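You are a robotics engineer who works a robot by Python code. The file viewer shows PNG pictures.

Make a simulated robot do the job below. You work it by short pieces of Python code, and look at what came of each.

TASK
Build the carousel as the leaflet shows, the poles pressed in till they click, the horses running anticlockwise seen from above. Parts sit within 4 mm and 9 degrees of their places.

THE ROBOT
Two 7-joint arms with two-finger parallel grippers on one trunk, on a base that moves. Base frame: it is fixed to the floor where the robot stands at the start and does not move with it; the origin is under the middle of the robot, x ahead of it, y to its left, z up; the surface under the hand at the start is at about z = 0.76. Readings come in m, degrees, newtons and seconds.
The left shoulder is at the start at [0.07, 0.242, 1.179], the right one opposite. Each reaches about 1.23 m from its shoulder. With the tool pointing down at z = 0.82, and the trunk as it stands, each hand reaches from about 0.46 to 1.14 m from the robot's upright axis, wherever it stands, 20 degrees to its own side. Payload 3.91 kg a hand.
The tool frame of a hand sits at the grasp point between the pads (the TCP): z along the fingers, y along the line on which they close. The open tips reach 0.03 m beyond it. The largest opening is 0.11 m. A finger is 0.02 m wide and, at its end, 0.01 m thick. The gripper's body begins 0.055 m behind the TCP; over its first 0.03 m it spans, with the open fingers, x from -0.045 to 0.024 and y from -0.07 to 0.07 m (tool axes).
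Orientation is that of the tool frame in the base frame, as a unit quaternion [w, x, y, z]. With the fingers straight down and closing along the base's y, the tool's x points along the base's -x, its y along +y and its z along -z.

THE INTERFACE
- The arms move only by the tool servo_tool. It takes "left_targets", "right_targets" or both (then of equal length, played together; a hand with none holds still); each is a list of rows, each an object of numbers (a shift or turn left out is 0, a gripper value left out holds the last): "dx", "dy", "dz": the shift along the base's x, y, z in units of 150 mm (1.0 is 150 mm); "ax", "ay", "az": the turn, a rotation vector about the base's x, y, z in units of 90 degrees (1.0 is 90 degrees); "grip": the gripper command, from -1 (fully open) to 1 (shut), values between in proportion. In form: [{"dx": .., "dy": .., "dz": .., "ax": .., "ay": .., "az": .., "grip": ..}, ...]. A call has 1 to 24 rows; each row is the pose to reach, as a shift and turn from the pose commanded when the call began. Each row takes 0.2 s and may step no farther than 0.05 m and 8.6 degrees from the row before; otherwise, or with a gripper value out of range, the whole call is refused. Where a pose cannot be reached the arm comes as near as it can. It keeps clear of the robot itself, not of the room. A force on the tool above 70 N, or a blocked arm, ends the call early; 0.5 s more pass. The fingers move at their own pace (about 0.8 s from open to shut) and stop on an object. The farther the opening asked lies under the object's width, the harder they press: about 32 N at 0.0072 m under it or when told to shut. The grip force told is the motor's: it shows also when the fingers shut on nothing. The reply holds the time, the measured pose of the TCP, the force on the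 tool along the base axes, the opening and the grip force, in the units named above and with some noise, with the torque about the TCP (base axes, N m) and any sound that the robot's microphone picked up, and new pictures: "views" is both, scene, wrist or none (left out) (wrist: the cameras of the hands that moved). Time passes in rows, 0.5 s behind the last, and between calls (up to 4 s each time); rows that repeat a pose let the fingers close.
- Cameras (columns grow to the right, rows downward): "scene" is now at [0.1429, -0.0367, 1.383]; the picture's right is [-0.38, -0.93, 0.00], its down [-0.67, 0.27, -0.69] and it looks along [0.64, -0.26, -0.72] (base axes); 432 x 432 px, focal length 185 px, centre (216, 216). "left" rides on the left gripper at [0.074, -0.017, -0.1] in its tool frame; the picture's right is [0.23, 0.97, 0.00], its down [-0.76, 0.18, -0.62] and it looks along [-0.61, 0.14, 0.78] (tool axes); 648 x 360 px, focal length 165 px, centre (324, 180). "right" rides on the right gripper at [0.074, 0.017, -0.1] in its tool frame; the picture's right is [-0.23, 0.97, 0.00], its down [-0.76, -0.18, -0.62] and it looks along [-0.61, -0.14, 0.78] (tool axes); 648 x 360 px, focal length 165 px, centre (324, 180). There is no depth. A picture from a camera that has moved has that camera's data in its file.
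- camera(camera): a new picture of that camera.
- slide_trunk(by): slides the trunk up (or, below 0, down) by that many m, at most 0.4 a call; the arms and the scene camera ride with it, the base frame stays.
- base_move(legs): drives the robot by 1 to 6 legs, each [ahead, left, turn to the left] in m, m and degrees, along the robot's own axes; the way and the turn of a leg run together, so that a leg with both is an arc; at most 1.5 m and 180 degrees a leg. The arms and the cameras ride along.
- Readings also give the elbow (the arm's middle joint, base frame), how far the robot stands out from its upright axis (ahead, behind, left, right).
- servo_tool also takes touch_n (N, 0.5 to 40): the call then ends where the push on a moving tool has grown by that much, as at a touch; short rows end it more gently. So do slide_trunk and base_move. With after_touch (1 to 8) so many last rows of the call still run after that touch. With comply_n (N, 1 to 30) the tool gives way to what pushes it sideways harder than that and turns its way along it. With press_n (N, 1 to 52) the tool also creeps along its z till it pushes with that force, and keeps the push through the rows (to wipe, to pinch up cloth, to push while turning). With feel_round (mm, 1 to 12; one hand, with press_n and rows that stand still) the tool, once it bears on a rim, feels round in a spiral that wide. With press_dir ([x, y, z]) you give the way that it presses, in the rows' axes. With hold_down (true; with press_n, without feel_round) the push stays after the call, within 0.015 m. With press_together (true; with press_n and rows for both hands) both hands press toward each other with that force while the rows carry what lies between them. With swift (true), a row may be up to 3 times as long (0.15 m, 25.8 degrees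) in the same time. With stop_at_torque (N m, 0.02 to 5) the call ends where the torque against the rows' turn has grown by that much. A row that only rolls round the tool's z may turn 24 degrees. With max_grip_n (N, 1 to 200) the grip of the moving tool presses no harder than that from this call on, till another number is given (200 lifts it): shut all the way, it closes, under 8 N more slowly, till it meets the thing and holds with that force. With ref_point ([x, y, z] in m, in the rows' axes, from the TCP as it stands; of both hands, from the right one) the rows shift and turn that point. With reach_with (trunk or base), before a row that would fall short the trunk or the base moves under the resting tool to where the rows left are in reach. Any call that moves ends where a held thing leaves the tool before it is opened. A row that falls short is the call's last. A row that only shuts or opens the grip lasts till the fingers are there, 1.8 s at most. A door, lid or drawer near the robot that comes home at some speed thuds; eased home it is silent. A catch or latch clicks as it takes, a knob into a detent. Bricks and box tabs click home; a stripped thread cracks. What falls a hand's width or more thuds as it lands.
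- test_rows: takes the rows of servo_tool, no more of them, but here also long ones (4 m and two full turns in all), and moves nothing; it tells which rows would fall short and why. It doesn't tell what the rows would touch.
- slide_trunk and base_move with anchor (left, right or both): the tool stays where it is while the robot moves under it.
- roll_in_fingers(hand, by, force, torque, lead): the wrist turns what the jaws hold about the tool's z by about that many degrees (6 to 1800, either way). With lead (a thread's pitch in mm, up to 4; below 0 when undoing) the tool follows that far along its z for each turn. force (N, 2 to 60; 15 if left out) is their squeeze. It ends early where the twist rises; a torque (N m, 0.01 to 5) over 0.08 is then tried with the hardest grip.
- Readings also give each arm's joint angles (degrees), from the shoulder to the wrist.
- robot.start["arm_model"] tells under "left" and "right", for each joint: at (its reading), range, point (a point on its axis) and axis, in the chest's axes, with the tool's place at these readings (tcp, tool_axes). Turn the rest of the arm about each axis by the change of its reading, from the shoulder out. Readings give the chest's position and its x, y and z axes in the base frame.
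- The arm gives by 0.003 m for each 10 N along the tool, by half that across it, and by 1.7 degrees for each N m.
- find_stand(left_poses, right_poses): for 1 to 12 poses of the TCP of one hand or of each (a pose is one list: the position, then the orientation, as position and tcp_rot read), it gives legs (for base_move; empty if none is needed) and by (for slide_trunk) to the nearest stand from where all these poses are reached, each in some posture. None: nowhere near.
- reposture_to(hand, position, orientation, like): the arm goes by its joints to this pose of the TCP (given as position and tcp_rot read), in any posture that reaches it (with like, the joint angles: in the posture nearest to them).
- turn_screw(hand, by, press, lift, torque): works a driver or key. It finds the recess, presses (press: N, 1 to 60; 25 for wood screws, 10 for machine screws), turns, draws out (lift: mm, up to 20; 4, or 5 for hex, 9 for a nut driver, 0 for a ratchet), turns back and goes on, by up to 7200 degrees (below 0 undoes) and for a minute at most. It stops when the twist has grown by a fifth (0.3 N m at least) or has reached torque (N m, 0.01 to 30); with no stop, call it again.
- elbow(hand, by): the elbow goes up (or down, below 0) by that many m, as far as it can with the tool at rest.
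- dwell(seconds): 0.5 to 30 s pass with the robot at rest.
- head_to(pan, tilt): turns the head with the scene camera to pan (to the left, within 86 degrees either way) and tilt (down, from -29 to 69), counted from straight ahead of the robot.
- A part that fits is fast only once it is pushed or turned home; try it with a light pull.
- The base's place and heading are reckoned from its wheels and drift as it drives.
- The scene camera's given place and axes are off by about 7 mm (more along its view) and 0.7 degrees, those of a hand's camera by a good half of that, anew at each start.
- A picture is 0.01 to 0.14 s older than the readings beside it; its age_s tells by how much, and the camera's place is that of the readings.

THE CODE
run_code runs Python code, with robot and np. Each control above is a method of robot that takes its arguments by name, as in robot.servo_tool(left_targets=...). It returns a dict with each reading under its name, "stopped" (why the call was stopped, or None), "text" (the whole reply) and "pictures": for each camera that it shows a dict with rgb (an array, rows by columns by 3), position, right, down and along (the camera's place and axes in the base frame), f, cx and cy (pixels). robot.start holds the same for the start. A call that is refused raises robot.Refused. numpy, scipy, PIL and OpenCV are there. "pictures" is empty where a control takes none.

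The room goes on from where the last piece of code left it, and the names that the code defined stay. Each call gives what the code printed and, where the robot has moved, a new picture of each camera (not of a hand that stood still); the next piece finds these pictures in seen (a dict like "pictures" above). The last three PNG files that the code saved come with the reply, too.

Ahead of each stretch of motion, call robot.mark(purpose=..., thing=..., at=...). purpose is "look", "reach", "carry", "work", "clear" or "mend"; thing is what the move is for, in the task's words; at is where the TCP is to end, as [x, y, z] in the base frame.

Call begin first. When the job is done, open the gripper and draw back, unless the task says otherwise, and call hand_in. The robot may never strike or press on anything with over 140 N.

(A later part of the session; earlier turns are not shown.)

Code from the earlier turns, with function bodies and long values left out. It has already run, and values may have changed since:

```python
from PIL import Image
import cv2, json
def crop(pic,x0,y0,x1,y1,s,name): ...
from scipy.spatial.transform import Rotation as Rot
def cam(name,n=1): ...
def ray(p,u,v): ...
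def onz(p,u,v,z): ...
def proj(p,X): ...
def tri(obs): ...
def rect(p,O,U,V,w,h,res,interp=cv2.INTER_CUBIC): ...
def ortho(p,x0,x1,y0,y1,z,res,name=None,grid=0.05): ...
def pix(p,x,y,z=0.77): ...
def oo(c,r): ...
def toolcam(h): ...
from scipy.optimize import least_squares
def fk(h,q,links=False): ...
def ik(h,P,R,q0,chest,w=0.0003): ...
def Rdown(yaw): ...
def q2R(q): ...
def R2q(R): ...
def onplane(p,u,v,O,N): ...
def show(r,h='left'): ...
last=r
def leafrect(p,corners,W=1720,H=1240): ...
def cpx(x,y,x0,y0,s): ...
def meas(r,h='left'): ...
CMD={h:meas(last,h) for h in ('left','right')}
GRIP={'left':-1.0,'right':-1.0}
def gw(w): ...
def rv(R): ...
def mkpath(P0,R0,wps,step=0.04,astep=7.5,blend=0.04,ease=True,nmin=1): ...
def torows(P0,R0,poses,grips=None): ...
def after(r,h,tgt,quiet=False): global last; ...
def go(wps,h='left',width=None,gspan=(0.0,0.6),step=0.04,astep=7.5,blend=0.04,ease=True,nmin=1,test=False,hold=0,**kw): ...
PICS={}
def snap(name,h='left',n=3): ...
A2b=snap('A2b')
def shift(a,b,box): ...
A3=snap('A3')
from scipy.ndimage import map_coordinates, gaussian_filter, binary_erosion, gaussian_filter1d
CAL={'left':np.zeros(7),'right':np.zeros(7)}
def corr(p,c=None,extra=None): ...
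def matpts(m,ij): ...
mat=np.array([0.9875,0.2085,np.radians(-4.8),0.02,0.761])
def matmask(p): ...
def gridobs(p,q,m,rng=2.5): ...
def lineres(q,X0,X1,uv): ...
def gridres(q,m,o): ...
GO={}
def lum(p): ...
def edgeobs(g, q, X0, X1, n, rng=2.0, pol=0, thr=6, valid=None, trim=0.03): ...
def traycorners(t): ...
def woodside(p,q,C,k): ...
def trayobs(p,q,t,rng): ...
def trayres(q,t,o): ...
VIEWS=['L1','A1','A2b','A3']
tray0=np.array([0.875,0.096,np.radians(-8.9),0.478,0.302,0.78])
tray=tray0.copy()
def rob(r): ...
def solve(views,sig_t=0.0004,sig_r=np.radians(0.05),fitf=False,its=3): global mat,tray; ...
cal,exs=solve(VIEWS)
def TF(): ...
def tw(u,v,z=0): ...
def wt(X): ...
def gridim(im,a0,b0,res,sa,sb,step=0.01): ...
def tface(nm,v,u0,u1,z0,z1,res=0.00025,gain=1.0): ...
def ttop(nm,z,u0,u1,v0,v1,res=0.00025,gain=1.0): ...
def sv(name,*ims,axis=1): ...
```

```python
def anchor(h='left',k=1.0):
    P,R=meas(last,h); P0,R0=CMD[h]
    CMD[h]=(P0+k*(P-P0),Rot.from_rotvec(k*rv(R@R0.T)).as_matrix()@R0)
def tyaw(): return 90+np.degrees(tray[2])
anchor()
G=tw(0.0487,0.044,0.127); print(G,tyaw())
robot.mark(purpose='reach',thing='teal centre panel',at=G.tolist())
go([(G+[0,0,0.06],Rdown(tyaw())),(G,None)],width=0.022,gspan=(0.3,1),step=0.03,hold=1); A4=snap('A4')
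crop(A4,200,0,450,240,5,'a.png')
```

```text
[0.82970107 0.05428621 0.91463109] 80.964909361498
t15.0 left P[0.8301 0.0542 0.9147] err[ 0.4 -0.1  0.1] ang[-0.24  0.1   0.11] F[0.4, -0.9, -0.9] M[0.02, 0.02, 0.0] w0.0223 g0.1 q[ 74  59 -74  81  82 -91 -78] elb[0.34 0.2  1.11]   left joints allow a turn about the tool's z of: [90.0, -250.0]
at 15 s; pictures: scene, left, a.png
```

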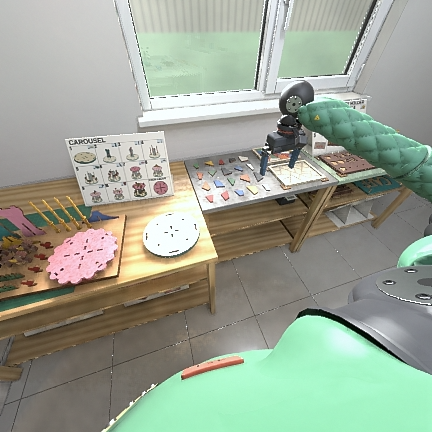

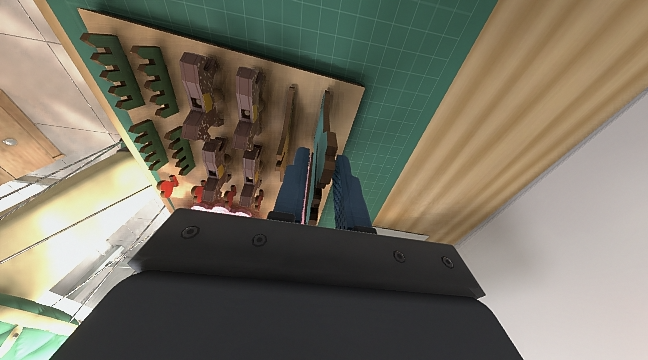

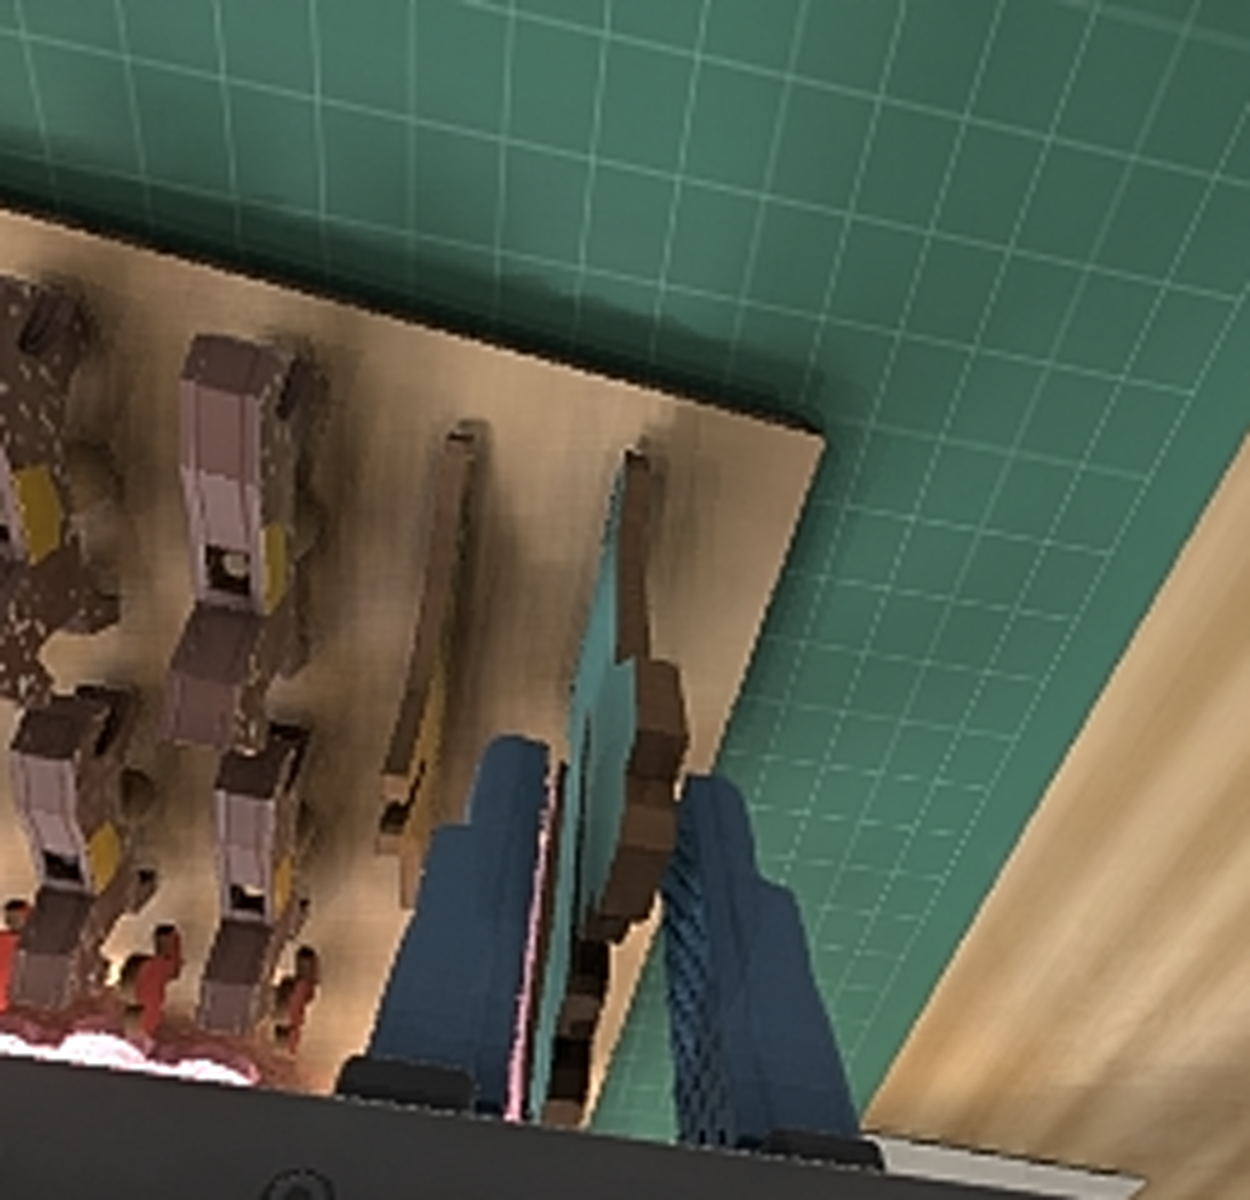

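```python
def addview(nm):
    p=PICS[nm]; ex=np.zeros(6)
    for it in range(4):
        o=gridobs(p,corr(p,None,ex),mat,rng=[3,2,1.5,1.2][it])
        if len(o)<10: break
        ex=least_squares(lambda x:np.r_[gridres(corr(p,None,x),mat,o),x*[20,20,20,30,30,30]],ex,loss='soft_l1',f_scale=0.3).x
    GO[nm]=o
    if nm not in VIEWS: VIEWS.append(nm)
def recal(**k):
    cal,exs=solve(VIEWS,**k); CAL['left']=cal
    for i,v in enumerate(VIEWS): PICS[v]['extra']=exs[i]
addview('A4'); recal()
def overlay(p,polys,box,s,name=None,gain=1.0,q=None):
    q=q or corr(p); x0,y0,x1,y1=box
    im=cv2.resize(np.ascontiguousarray(p['rgb'][y0:y1,x0:x1]),None,fx=s,fy=s,interpolation=cv2.INTER_CUBIC)
    im=np.clip(im*gain,0,255).astype(np.uint8)
    for X,col in polys:
        X=np.atleast_2d(X); uv=(proj(q,X)-[x0,y0]+0.5)*s-0.5
        if len(X)==1: cv2.drawMarker(im,tuple(np.round(uv[0]).astype(int).tolist()),col,cv2.MARKER_CROSS,9,1)
        else: cv2.polylines(im,[np.round(uv*16).astype(np.int32)],False,col,1,cv2.LINE_AA,4)
    if name: Image.fromarray(im).save(name)
    return im
half=[(0,0),(36,0),(36,15),(26,36),(26,108),(36,129),(36,145),(29.5,145),(29.5,151.5),(28.5,154),(15.5,154),(14.5,151.5),(14.5,145),(3.6,145),(3.6,72),(0,72)]
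TEAL=np.array(half+[(-a,b) for a,b in half[::-1]])/1000
def plate(prof,O,U,N,t=0.006,W=np.array([0,0,1.]),col=(255,0,0),col2=(255,255,0)):
    X=O+prof[:,:1]*U+prof[:,1:]*W
    return [(X+N*t/2,col),(X-N*t/2,col2)]
O,U,V=TF()
pl=plate(TEAL,tw(0.0487,0.044),U,V)
sv('a.png',overlay(A4,pl,(290,80,360,230),8,gain=1.3),overlay(A2b,pl,(355,0,480,80),8,gain=1.3))
print(wt(meas(last)[0]))
```

```text
cal rot [-0.038  0.182  0.183] +- [0.042 0.185 0.229] t [ 4.02  1.49 -0.09] +- [1.55 2.7  3.2 ] f -0.0 cost 232.5
mat [ 0.9863  0.2077 -0.0876  0.0198  0.7706] -5.02 tray [ 0.8821  0.0952 -0.1592  0.478   0.2967  0.7882] -9.12 sd z 0.0041 0.0041
L1 221 22 0.25 0.08 [-0.046 -0.005 -0.011] [ 0.04 -0.18  0.05]
A1 220 25 0.18 0.05 [-0.015 -0.009  0.015] [-0.31 -0.17  0.41]
A2b 177 10 0.19 0.4 [ 0.078 -0.093 -0.011] [ 0.82  0.64 -0.65]
A3 198 58 0.14 0.07 [ 0.029 -0.053 -0.043] [0.6  0.16 0.08]
A4 152 42 0.14 0.1 [-0.031  0.113  0.049] [-1.15 -0.45  0.11]
[0.04867378 0.04482644 0.12654481]
at 15 s; pictures: a.png
```

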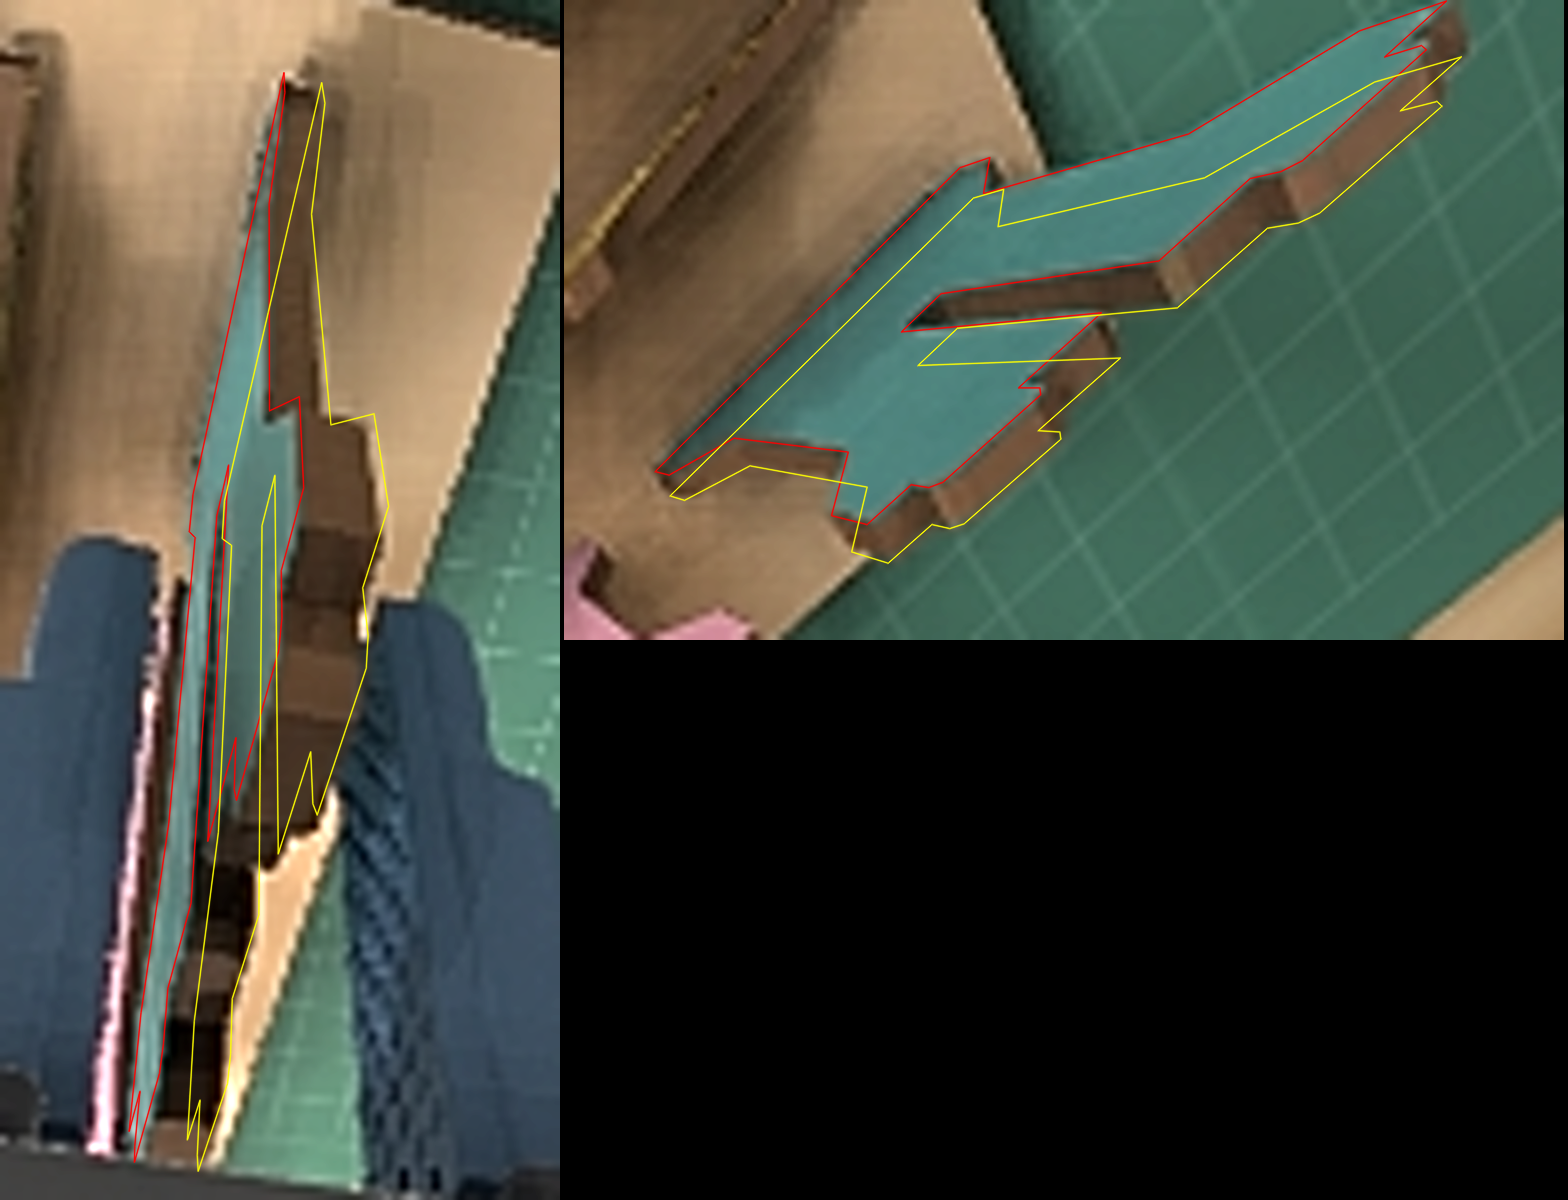

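```python
def mount(h):
    ts=[];rs=[]
    for p in PICS.values():
        if p.get('h')==h and 'tcp' in p:
            P,R=p['tcp']; ts.append(R.T@(p['position']-P)); rs.append(R.T@np.c_[p['right'],p['down'],p['along']])
    u,_,vt=np.linalg.svd(np.mean(rs,0)); return np.mean(ts,0),u@vt
MOUNT={'left':mount('left')}; print(MOUNT)
def tcam(p):
    # the calibrated camera in tool axes
    t,Rm=MOUNT[p['h']]; q=dict(p); q['position']=t; q['right'],q['down'],q['along']=Rm.T; q['extra']=None
    return corr(q)
def truetool(p):
    q=corr(p); c=tcam(p); Rq=np.c_[q['right'],q['down'],q['along']]; Rc=np.c_[c['right'],c['down'],c['along']]
    R=Rq@Rc.T; return q['position']-R@c['position'],R
P,R=truetool(A4); print('panel foot in tool',(R.T@(tw(0.0487,0.044)-P)).round(4),(R.T@U).round(4))
def grip(width,h='left',n=1,**kw):
    g=gw(width); r=robot.servo_tool(**{h+'_targets':[dict(grip=g)]*n},**kw); GRIP[h]=g
    return after(r,h,CMD[h])
robot.mark(purpose='carry',thing='teal centre panel',at=[0.61,-0.54,0.93])
grip(0); A5=snap('A5')
P=CMD['left'][0]
go([(P+[0,0,0.04],None)],step=0.02); A6=snap('A6')
sv('a.png',*[overlay(p,[],(290,70,360,230),7,gain=1.3) for p in (A4,A5,A6)])
```

```text
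{'left': (array([ 0.07449489, -0.01790521, -0.09992516]), array([[ 2.26518419e-01, -7.61373796e-01, -6.07453166e-01],
       [ 9.74006657e-01,  1.77491335e-01,  1.40740391e-01],
       [ 6.61627512e-04, -6.23543718e-01,  7.81788203e-01]]))}
panel foot in tool [0.001  0.0005 0.1272] [-1.     -0.0046  0.0021]
t15.6 left P[0.8301 0.0545 0.915 ] err[0.4 0.2 0.4] ang[-0.14  0.34  0.27] F[-0.2, 1.1, -0.7] M[0.05, 0.12, -0.02] w0.0055 g32.0 q[ 74  59 -74  81  82 -91 -78] elb[0.34 0.19 1.11]   left joints allow a turn about the tool's z of: [90.0, -250.0]
t16.8 left P[0.8312 0.0541 0.9547] err[ 1.5 -0.2  0.1] ang[-0.24  0.1   0.11] F[0.5, 0.9, -0.2] M[0.0, 0.01, 0.01] w0.0055 g31.8 q[ 76  59 -72  81  82 -94 -78] elb[0.34 0.2  1.11]   left joints allow a turn about the tool's z of: [90.0, -250.0]
at 17 s; pictures: scene, left, a.png
```

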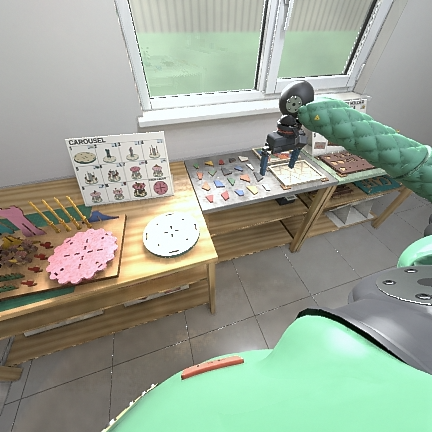

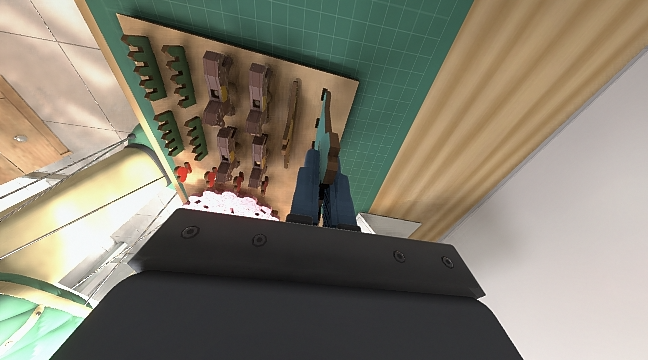

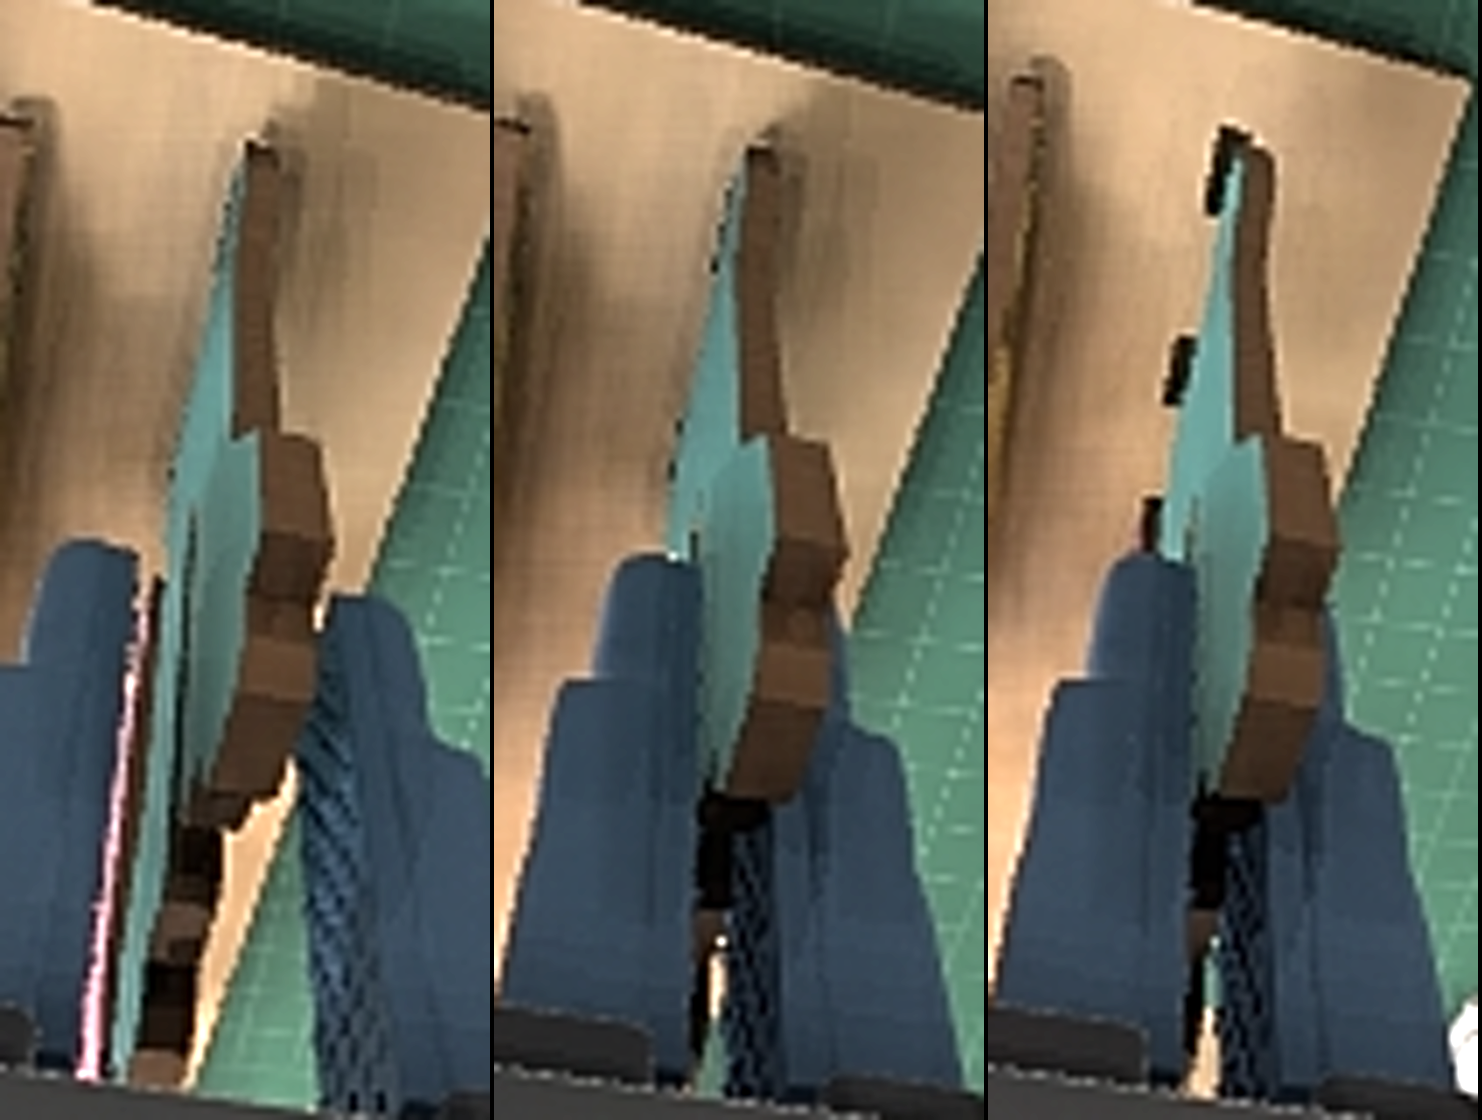

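```python
addview('A6'); addview('A5')
P=CMD['left'][0]
wps=[(P+[-0.004,0,0.055],None),((0.74,0.02,1.045),None),((0.64,-0.38,1.02),None)]
print(go(wps,test=True))
go(wps,step=0.045,blend=0.06,hold=1); B1=snap('B1')
def wtop(nm,z,c,h,res=0.00025,gain=1.0,step=0.01):
    p=PICS[nm] if isinstance(nm,str) else nm
    im=rect(corr(p),[c[0]+h,c[1]+h,z],[0,-1,0],[-1,0,0],2*h,2*h,res)
    return gridim(np.clip(im*gain,0,255).astype(np.uint8),c[1]+h,c[0]+h,res,-1,-1,step)
sv('a.png',wtop('B1',0.79,(0.61,-0.54),0.14,0.0004,step=0.02),wtop('A1',0.79,(0.61,-0.54),0.14,0.0004,step=0.02))
```

```text
every row is in reach
t20.5 left P[ 0.6423 -0.3821  1.0189] err[ 2.3 -2.1 -1.1] ang[-0.15  0.17  0.11] F[-0.3, 0.4, -0.6] M[-0.01, -0.01, -0.03] w0.0055 g32.0 q[  80   41  -74  117   87 -102  -24] elb[0.47 0.08 1.11]   left joints allow a turn about the tool's z of: [140.0, -200.0]
at 21 s; pictures: scene, left, a.png
```

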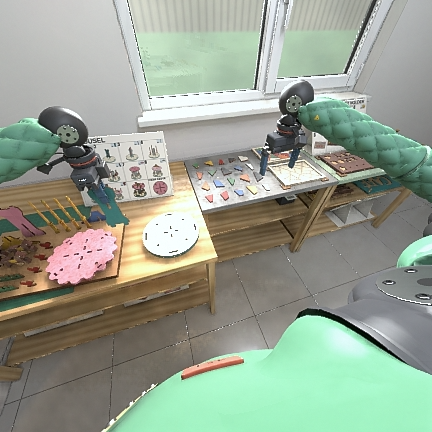

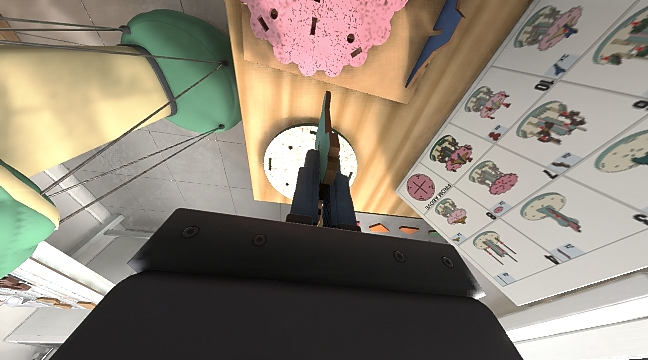

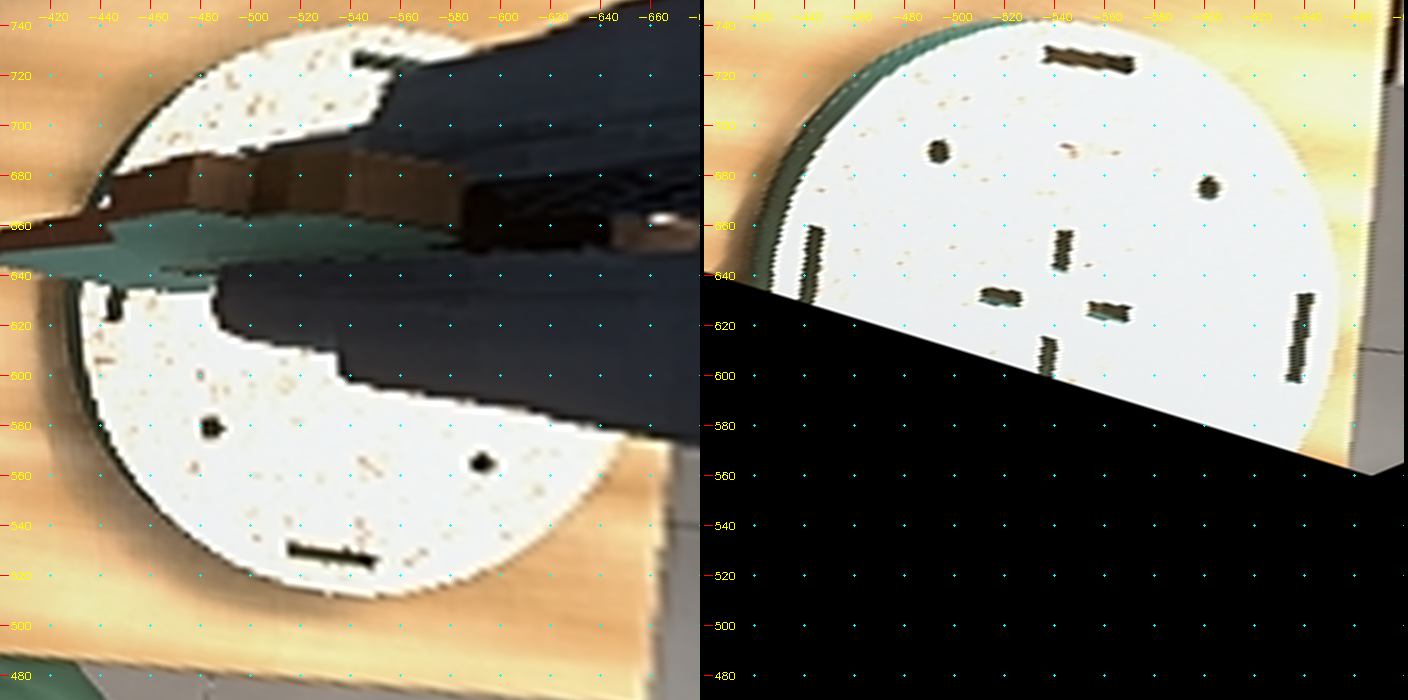

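```python
anchor(k=0.7)
robot.mark(purpose='carry',thing='teal centre panel',at=[0.628,-0.541,0.917])
go([((0.632,-0.50,0.985),Rdown(82.7)),((0.628,-0.541,0.958),Rdown(82.7))],step=0.04,hold=1); B2=snap('B2')
sv('a.png',wtop('B2',0.79,(0.628,-0.541),0.125,0.00025,step=0.02))
```

```text
t22.2 left P[ 0.6279 -0.5398  0.9608] err[-0.1  1.2  2.8] ang[-0.09 -0.08 -0.16] F[0.2, -0.8, -1.0] M[-0.01, 0.02, -0.04] w0.0055 g31.8 q[ 78  25 -79 112  81 -99 -13] elb[ 0.53 -0.05  1.08]   left joints allow a turn about the tool's z of: [160.0, -190.0]
at 22 s; pictures: scene, left, a.png
```

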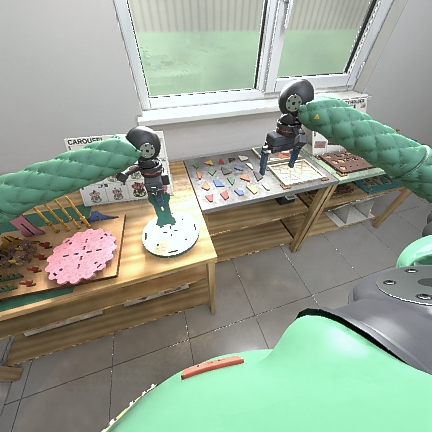

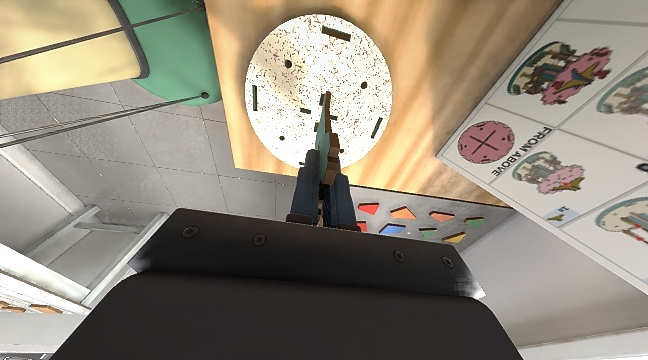

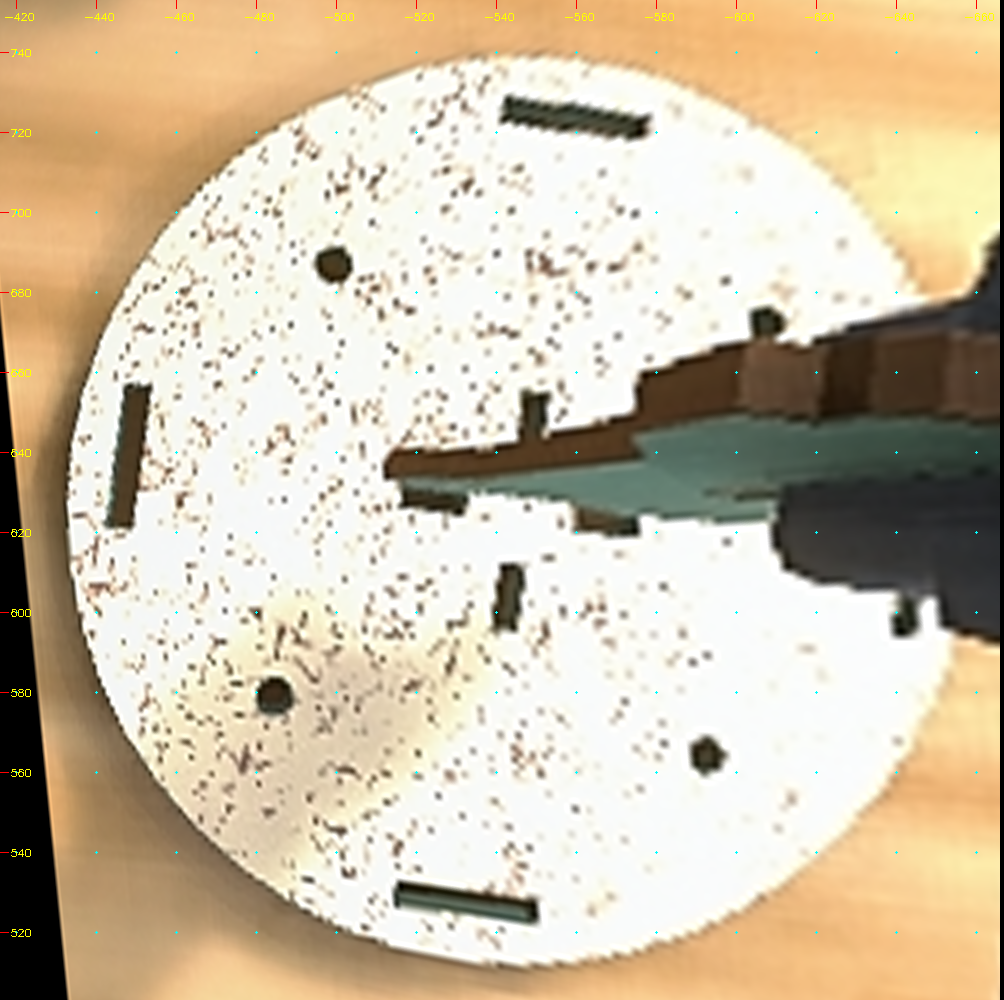

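```python
from scipy.ndimage import label as cclabel, binary_dilation
def az(a): return np.array([np.cos(a),np.sin(a),0.])
# model: cx,cy,theta,z,r_hole,r_outer,r_centre,(r_extra)
base=np.array([0.626,-0.544,np.radians(-7.8),0.792,0.077,0.098,0.022])
def basefeats(b):
    C=np.array([b[0],b[1],b[3]]); F=[]
    for k in range(4):
        a=b[2]+k*np.pi/2
        F+=[(C+b[4]*az(a+np.pi/4),a,0.0045,0.0045,'c'),(C+b[5]*az(a),a+np.pi/2,0.018,0.0033,'r'),(C+b[6]*az(a),a,0.0082,0.0033,'r')]
    return F
roof=np.array([0.627,-0.226,np.radians(-9),0.815,0.077,0.097,0.022,0.054])
def rooffeats(b):
    C=np.array([b[0],b[1],b[3]]); F=[]
    for k in range(4):
        a=b[2]+k*np.pi/2
        F+=[(C+b[4]*az(a+np.pi/4),a,0.005,0.005,'c'),(C+b[5]*az(a+np.pi/4),a+3*np.pi/4,0.008,0.0033,'r'),(C+b[6]*az(a),a,0.0085,0.0035,'r'),(C+b[7]*az(a),a,0.0085,0.0033,'r')]
    return F
def blob(p,q,ft,margin=0.005,res=0.00025,ch=0,dbg=None):
    C,a,hl,hw,kind=ft; U=az(a); V=az(a+np.pi/2); L=hl+margin; W=hw+margin
    cs=np.array([C+s*L*U+t*W*V for s in (-1,1) for t in (-1,1)])
    if ((cs-q['position'])@q['along']).min()<0.02: return None
    uv=proj(q,cs); H_,W_=p['rgb'].shape[:2]
    if uv.min()<-1 or uv[:,0].max()>W_ or uv[:,1].max()>H_: return None
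    aa,bb=np.meshgrid(np.arange(-L,L+1e-9,res),np.arange(-W,W+1e-9,res)); X=C+aa[...,None]*U+bb[...,None]*V; uv=proj(q,X)
    g=map_coordinates(p['rgb'][...,ch].astype(float),[uv[...,1],uv[...,0]],order=1,mode='nearest')
    hi=np.percentile(g,75); lo=np.percentile(g,4)
    if hi-lo<45: return None
    m=g<lo+0.55*(hi-lo); lab,n=cclabel(m)
    if n==0: return None
    inner=(abs(aa)<hl)&(abs(bb)<hw+0.001); k=np.bincount(lab[inner&m],minlength=2)[1:].argmax()+1; m=lab==k
    if m[0].any() or m[-1].any() or m[:,0].any() or m[:,-1].any(): return None
    ar=m.sum()*res*res/(hl*hw*(np.pi if kind=='c' else 4))
    if not 0.6<ar<1.45: return None
    w=np.clip((lo+0.8*(hi-lo)-g)/(0.45*(hi-lo)),0,1)*binary_dilation(m,iterations=2)
    Xc=(X*w[...,None]).sum((0,1))/w.sum()
    if dbg is not None: dbg.append((kind,round(ar,2),np.round(np.sqrt(12*np.cov(np.c_[aa.ravel(),bb.ravel()].T,aweights=w.ravel()).diagonal())*1000,1)))
    return proj(q,Xc)
def blobs(p,q,F,margin=0.005,dbg=None,only=None):
    o=[]
    for i,ft in enumerate(F):
        if only is not None and i not in only: continue
        uv=blob(p,q,ft,margin,dbg=dbg)
        if uv is not None:
            uv2=blob(p,q,(onz(q,*uv,ft[0][2]),)+ft[1:],0.0035)
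            o.append(np.r_[i,uv if uv2 is None else uv2])
    return np.array(o).reshape(-1,3)
def blobres(q,F,o):
    if len(o)==0: return np.zeros(0)
    return (proj(q,np.array([F[int(i)][0] for i in o[:,0]]))-o[:,1:]).ravel()
sv('a.png',*[wtop(n,0.815,(0.627,-0.226),0.13,0.0005,step=0.02) for n in ['A1','A2b','B1']])
for n in ['A1','B1','B2']:
    d=[]; o=blobs(PICS[n],corr(PICS[n]),basefeats(base),0.006,d); print(n,o[:,0],d)
```

```text
A1 [0. 5. 9.] [('c', np.float64(1.0), array([8.4, 7.5])), ('r', np.float64(0.94), array([15.9,  6.5])), ('c', np.float64(0.92), array([7.3, 8.1]))]
B1 [3. 6. 7.] [('c', np.float64(0.98), array([8.2, 7.8])), ('c', np.float64(0.93), array([7. , 8.7])), ('r', np.float64(0.8), array([35.9,  5.7]))]
B2 [0. 1. 3. 4. 6. 7. 8.] [('c', np.float64(1.11), array([8.3, 8.4])), ('r', np.float64(1.03), array([36.3,  6.9])), ('c', np.float64(1.22), array([8.7, 8.9])), ('r', np.float64(1.09), array([36.2,  7.4])), ('c', np.float64(0.99), array([8.1, 7.8])), ('r', np.float64(0.95), array([36.6,  6.4])), ('r', np.float64(1.06), array([16.9,  6.9]))]
at 22 s; pictures: a.png
```

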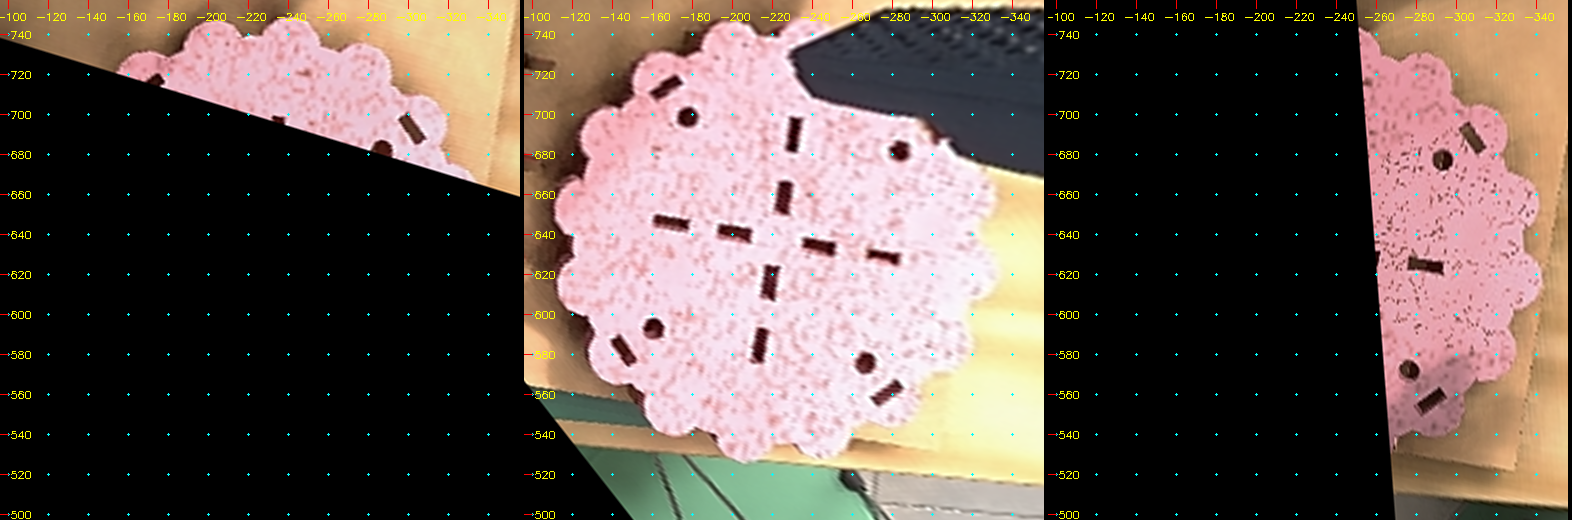

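```python
roof=np.array([0.634,-0.229,np.radians(-9),0.805,0.077,0.097,0.022,0.054])
def findblobs(p,ff,b,search=0.006,dbg=None,only=None):
    q=corr(p); F=ff(b); g=gaussian_filter(p['rgb'][...,0].astype(float),0.8); hp=gaussian_filter(p['rgb'][...,0].astype(float),4)-g
    C=np.array([f[0] for i,f in enumerate(F) if only is None or i in only]); best=None
    for dx in np.arange(-search,search+1e-6,0.001):
        for dy in np.arange(-search,search+1e-6,0.001):
            uv=proj(q,C+[dx,dy,0]); s=np.clip(map_coordinates(hp,[uv[:,1],uv[:,0]],order=1,cval=0),0,200).sum()
            if best is None or s>best[0]: best=(s,dx,dy)
    b2=b.copy(); b2[:2]+=best[1:]
    return blobs(p,q,ff(b2),0.004,dbg,only)
BO={};RO={};TO={}
for n in ['A1','A2b','B1','B2']: BO[n]=findblobs(PICS[n],basefeats,base)
for n in ['L1','A1','A2b','A3','B1']: RO[n]=findblobs(PICS[n],rooffeats,roof)
print({k:v[:,0] for k,v in BO.items()},{k:v[:,0] for k,v in RO.items()})
for n in ['B1','B2']:
    GO[n]=np.zeros((0,6))
    if n not in VIEWS: VIEWS.append(n)
for n in VIEWS:
    TO[n]=trayobs(PICS[n],corr(PICS[n]),tray,2.0) if len(GO[n]) else np.zeros((0,5))
E0=np.zeros((0,3))
def solve2(views=None,sig_t=0.0007,sig_r=np.radians(0.08),apply=True,more=None):
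    global mat,tray,base,roof
    views=views or VIEWS
    def unpack(x): return x[:7],x[7:12],x[12:18],x[18:25],x[25:33],x[33:].reshape(-1,6)
    def vres(v,c,m,t,FB,FR,e):
        q=corr(PICS[v],c,e)
        return [gridres(q,m,GO[v])/0.25 if len(GO.get(v,[])) else np.zeros(0),trayres(q,t,TO.get(v,[]))/0.25,blobres(q,FB,BO.get(v,E0))/0.15,blobres(q,FR,RO.get(v,E0))/0.15]
    def f(x):
        c,m,t,b,r,e=unpack(x); FB=basefeats(b); FR=rooffeats(r)
        out=np.concatenate([a for i,v in enumerate(views) for a in vres(v,c,m,t,FB,FR,e[i])])
        return np.r_[rob(out),c[:3]/np.radians(0.4),c[3:6]/0.004,c[6]/1e-5,(e[:,:3]/sig_r).ravel(),(e[:,3:]/sig_t).ravel(),(t-tray0)/0.03,(b[4]-r[4])/0.0001,(b[6]-r[6])/0.0001,more(c) if more else []]
    x0=np.r_[CAL['left'],mat,tray,base,roof,np.ravel([PICS[v].get('extra',np.zeros(6)) for v in views])]
    s=least_squares(f,x0,x_scale=0.001); c,m,t,b,r,e=unpack(s.x)
    sd=np.sqrt(np.diag(np.linalg.pinv(s.jac.T@s.jac,rcond=1e-16)))
    print('cal rot',np.degrees(c[:3]).round(3),'+-',np.degrees(sd[:3]).round(3),'t',(c[3:6]*1000).round(2),'+-',(sd[3:6]*1000).round(2),'cost',s.cost.round(1))
    for n,a in (('mat',m),('tray',t),('base',b),('roof',r)): print(n,a.round(4),np.degrees(a[2]).round(2))
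    for i,v in enumerate(views):
        rs=vres(v,c,m,t,basefeats(b),rooffeats(r),e[i]); print(' ',v,[(len(a),round(float(np.sqrt((a**2).mean())),1)) for a in rs if len(a)],np.degrees(e[i,:3]).round(2),(e[i,3:]*1000).round(1))
    if apply:
        CAL['left']=c; mat,tray,base,roof=m,t,b,r
        for i,v in enumerate(views): PICS[v]['extra']=e[i]
solve2()
```

```text
{'A1': array([ 0.,  1.,  2.,  5.,  9., 10., 11.]), 'A2b': array([3., 6., 7., 8.]), 'B1': array([3., 6., 7.]), 'B2': array([0., 1., 3., 4., 6., 7., 8.])} {'L1': array([], dtype=float64), 'A1': array([13.]), 'A2b': array([ 0.,  1.,  2.,  3.,  4.,  5.,  6.,  7.,  8.,  9., 10., 11., 12.,
       14., 15.]), 'A3': array([ 4.,  5.,  6.,  7.,  8., 10., 11.]), 'B1': array([ 8.,  9., 12., 13., 15.])}
cal rot [0.003 0.144 0.24 ] +- [0.038 0.058 0.06 ] t [ 2.55 -0.78 -0.96] +- [0.55 2.52 3.11] cost 298.3
mat [ 0.9863  0.2109 -0.089   0.02    0.7668] -5.1
tray [ 0.8809  0.0974 -0.1602  0.478   0.2994  0.7845] -9.18
base [ 0.6239 -0.5445 -0.1364  0.786   0.0778  0.0998  0.0221] -7.82
roof [ 0.6316 -0.2264 -0.1594  0.8053  0.0778  0.0968  0.0221  0.0547] -9.13
  L1 [(221, 1.0), (22, 0.3)] [-0.04 -0.01 -0.01] [-0.2 -0.4  0.6]
  A1 [(220, 0.7), (25, 0.2), (14, 0.4), (2, 0.9)] [-0.03 -0.01  0.03] [-0.1 -0.   1.2]
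  A2b [(177, 0.7), (10, 1.5), (8, 0.9), (30, 0.9)] [ 0.1  -0.11  0.01] [ 1.   0.6 -0.4]
  A3 [(198, 0.6), (58, 0.3), (14, 1.2)] [ 0.03 -0.06 -0.06] [0.5 0.3 0.4]
  A4 [(152, 0.6), (42, 0.4)] [-0.04  0.11  0.05] [-1.2 -0.1 -0.6]
  A6 [(184, 0.5), (34, 0.2)] [ 0.   -0.01  0.05] [-0.4 -0.5 -0.3]
  A5 [(172, 0.5), (33, 0.9)] [-0.06  0.06 -0.04] [ 0.1 -0.5 -0.6]
  B1 [(6, 0.3), (10, 0.7)] [ 0.07 -0.01 -0.08] [0.3 0.7 0.4]
  B2 [(14, 0.4)] [ 0.   -0.01  0.05] [ 0.  -0.1 -0.6]
at 22 s; pictures: none, as the robot has not moved
```

```python
O,U,V=TF()
sv('a.png',ttop('A6',0,0.0,0.14,0.025,0.06,0.0001,1.3),ttop('A5',0,0.0,0.14,0.025,0.06,0.0001,1.3),ttop('A2b',0,0.0,0.14,0.025,0.06,0.0001,1.3),axis=0)
P,R=truetool(A5); print('seated foot in tool',(R.T@(tw(0.0487,0.044)-P)).round(4),(R.T@U).round(4),(R.T@[0,0,1.]).round(4))
ex,ey,ez=np.eye(3)
pl=plate(TEAL,np.array([0.0,0.0,0.130]),ex,-ey,W=-ez)
sv('b.png',overlay(B2,pl,(300,80,350,200),10,q=tcam(B2)),overlay(A6,pl,(300,80,350,200),10,gain=1.3,q=tcam(B2)),overlay(A6,[],(300,80,350,200),10,gain=1.3,q=tcam(B2)))
```

```text
seated foot in tool [ 0.0025 -0.0002  0.1303] [-1.     -0.0049  0.0024] [-0.0024 -0.0056 -1.    ]
at 22 s; pictures: a.png, b.png
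```

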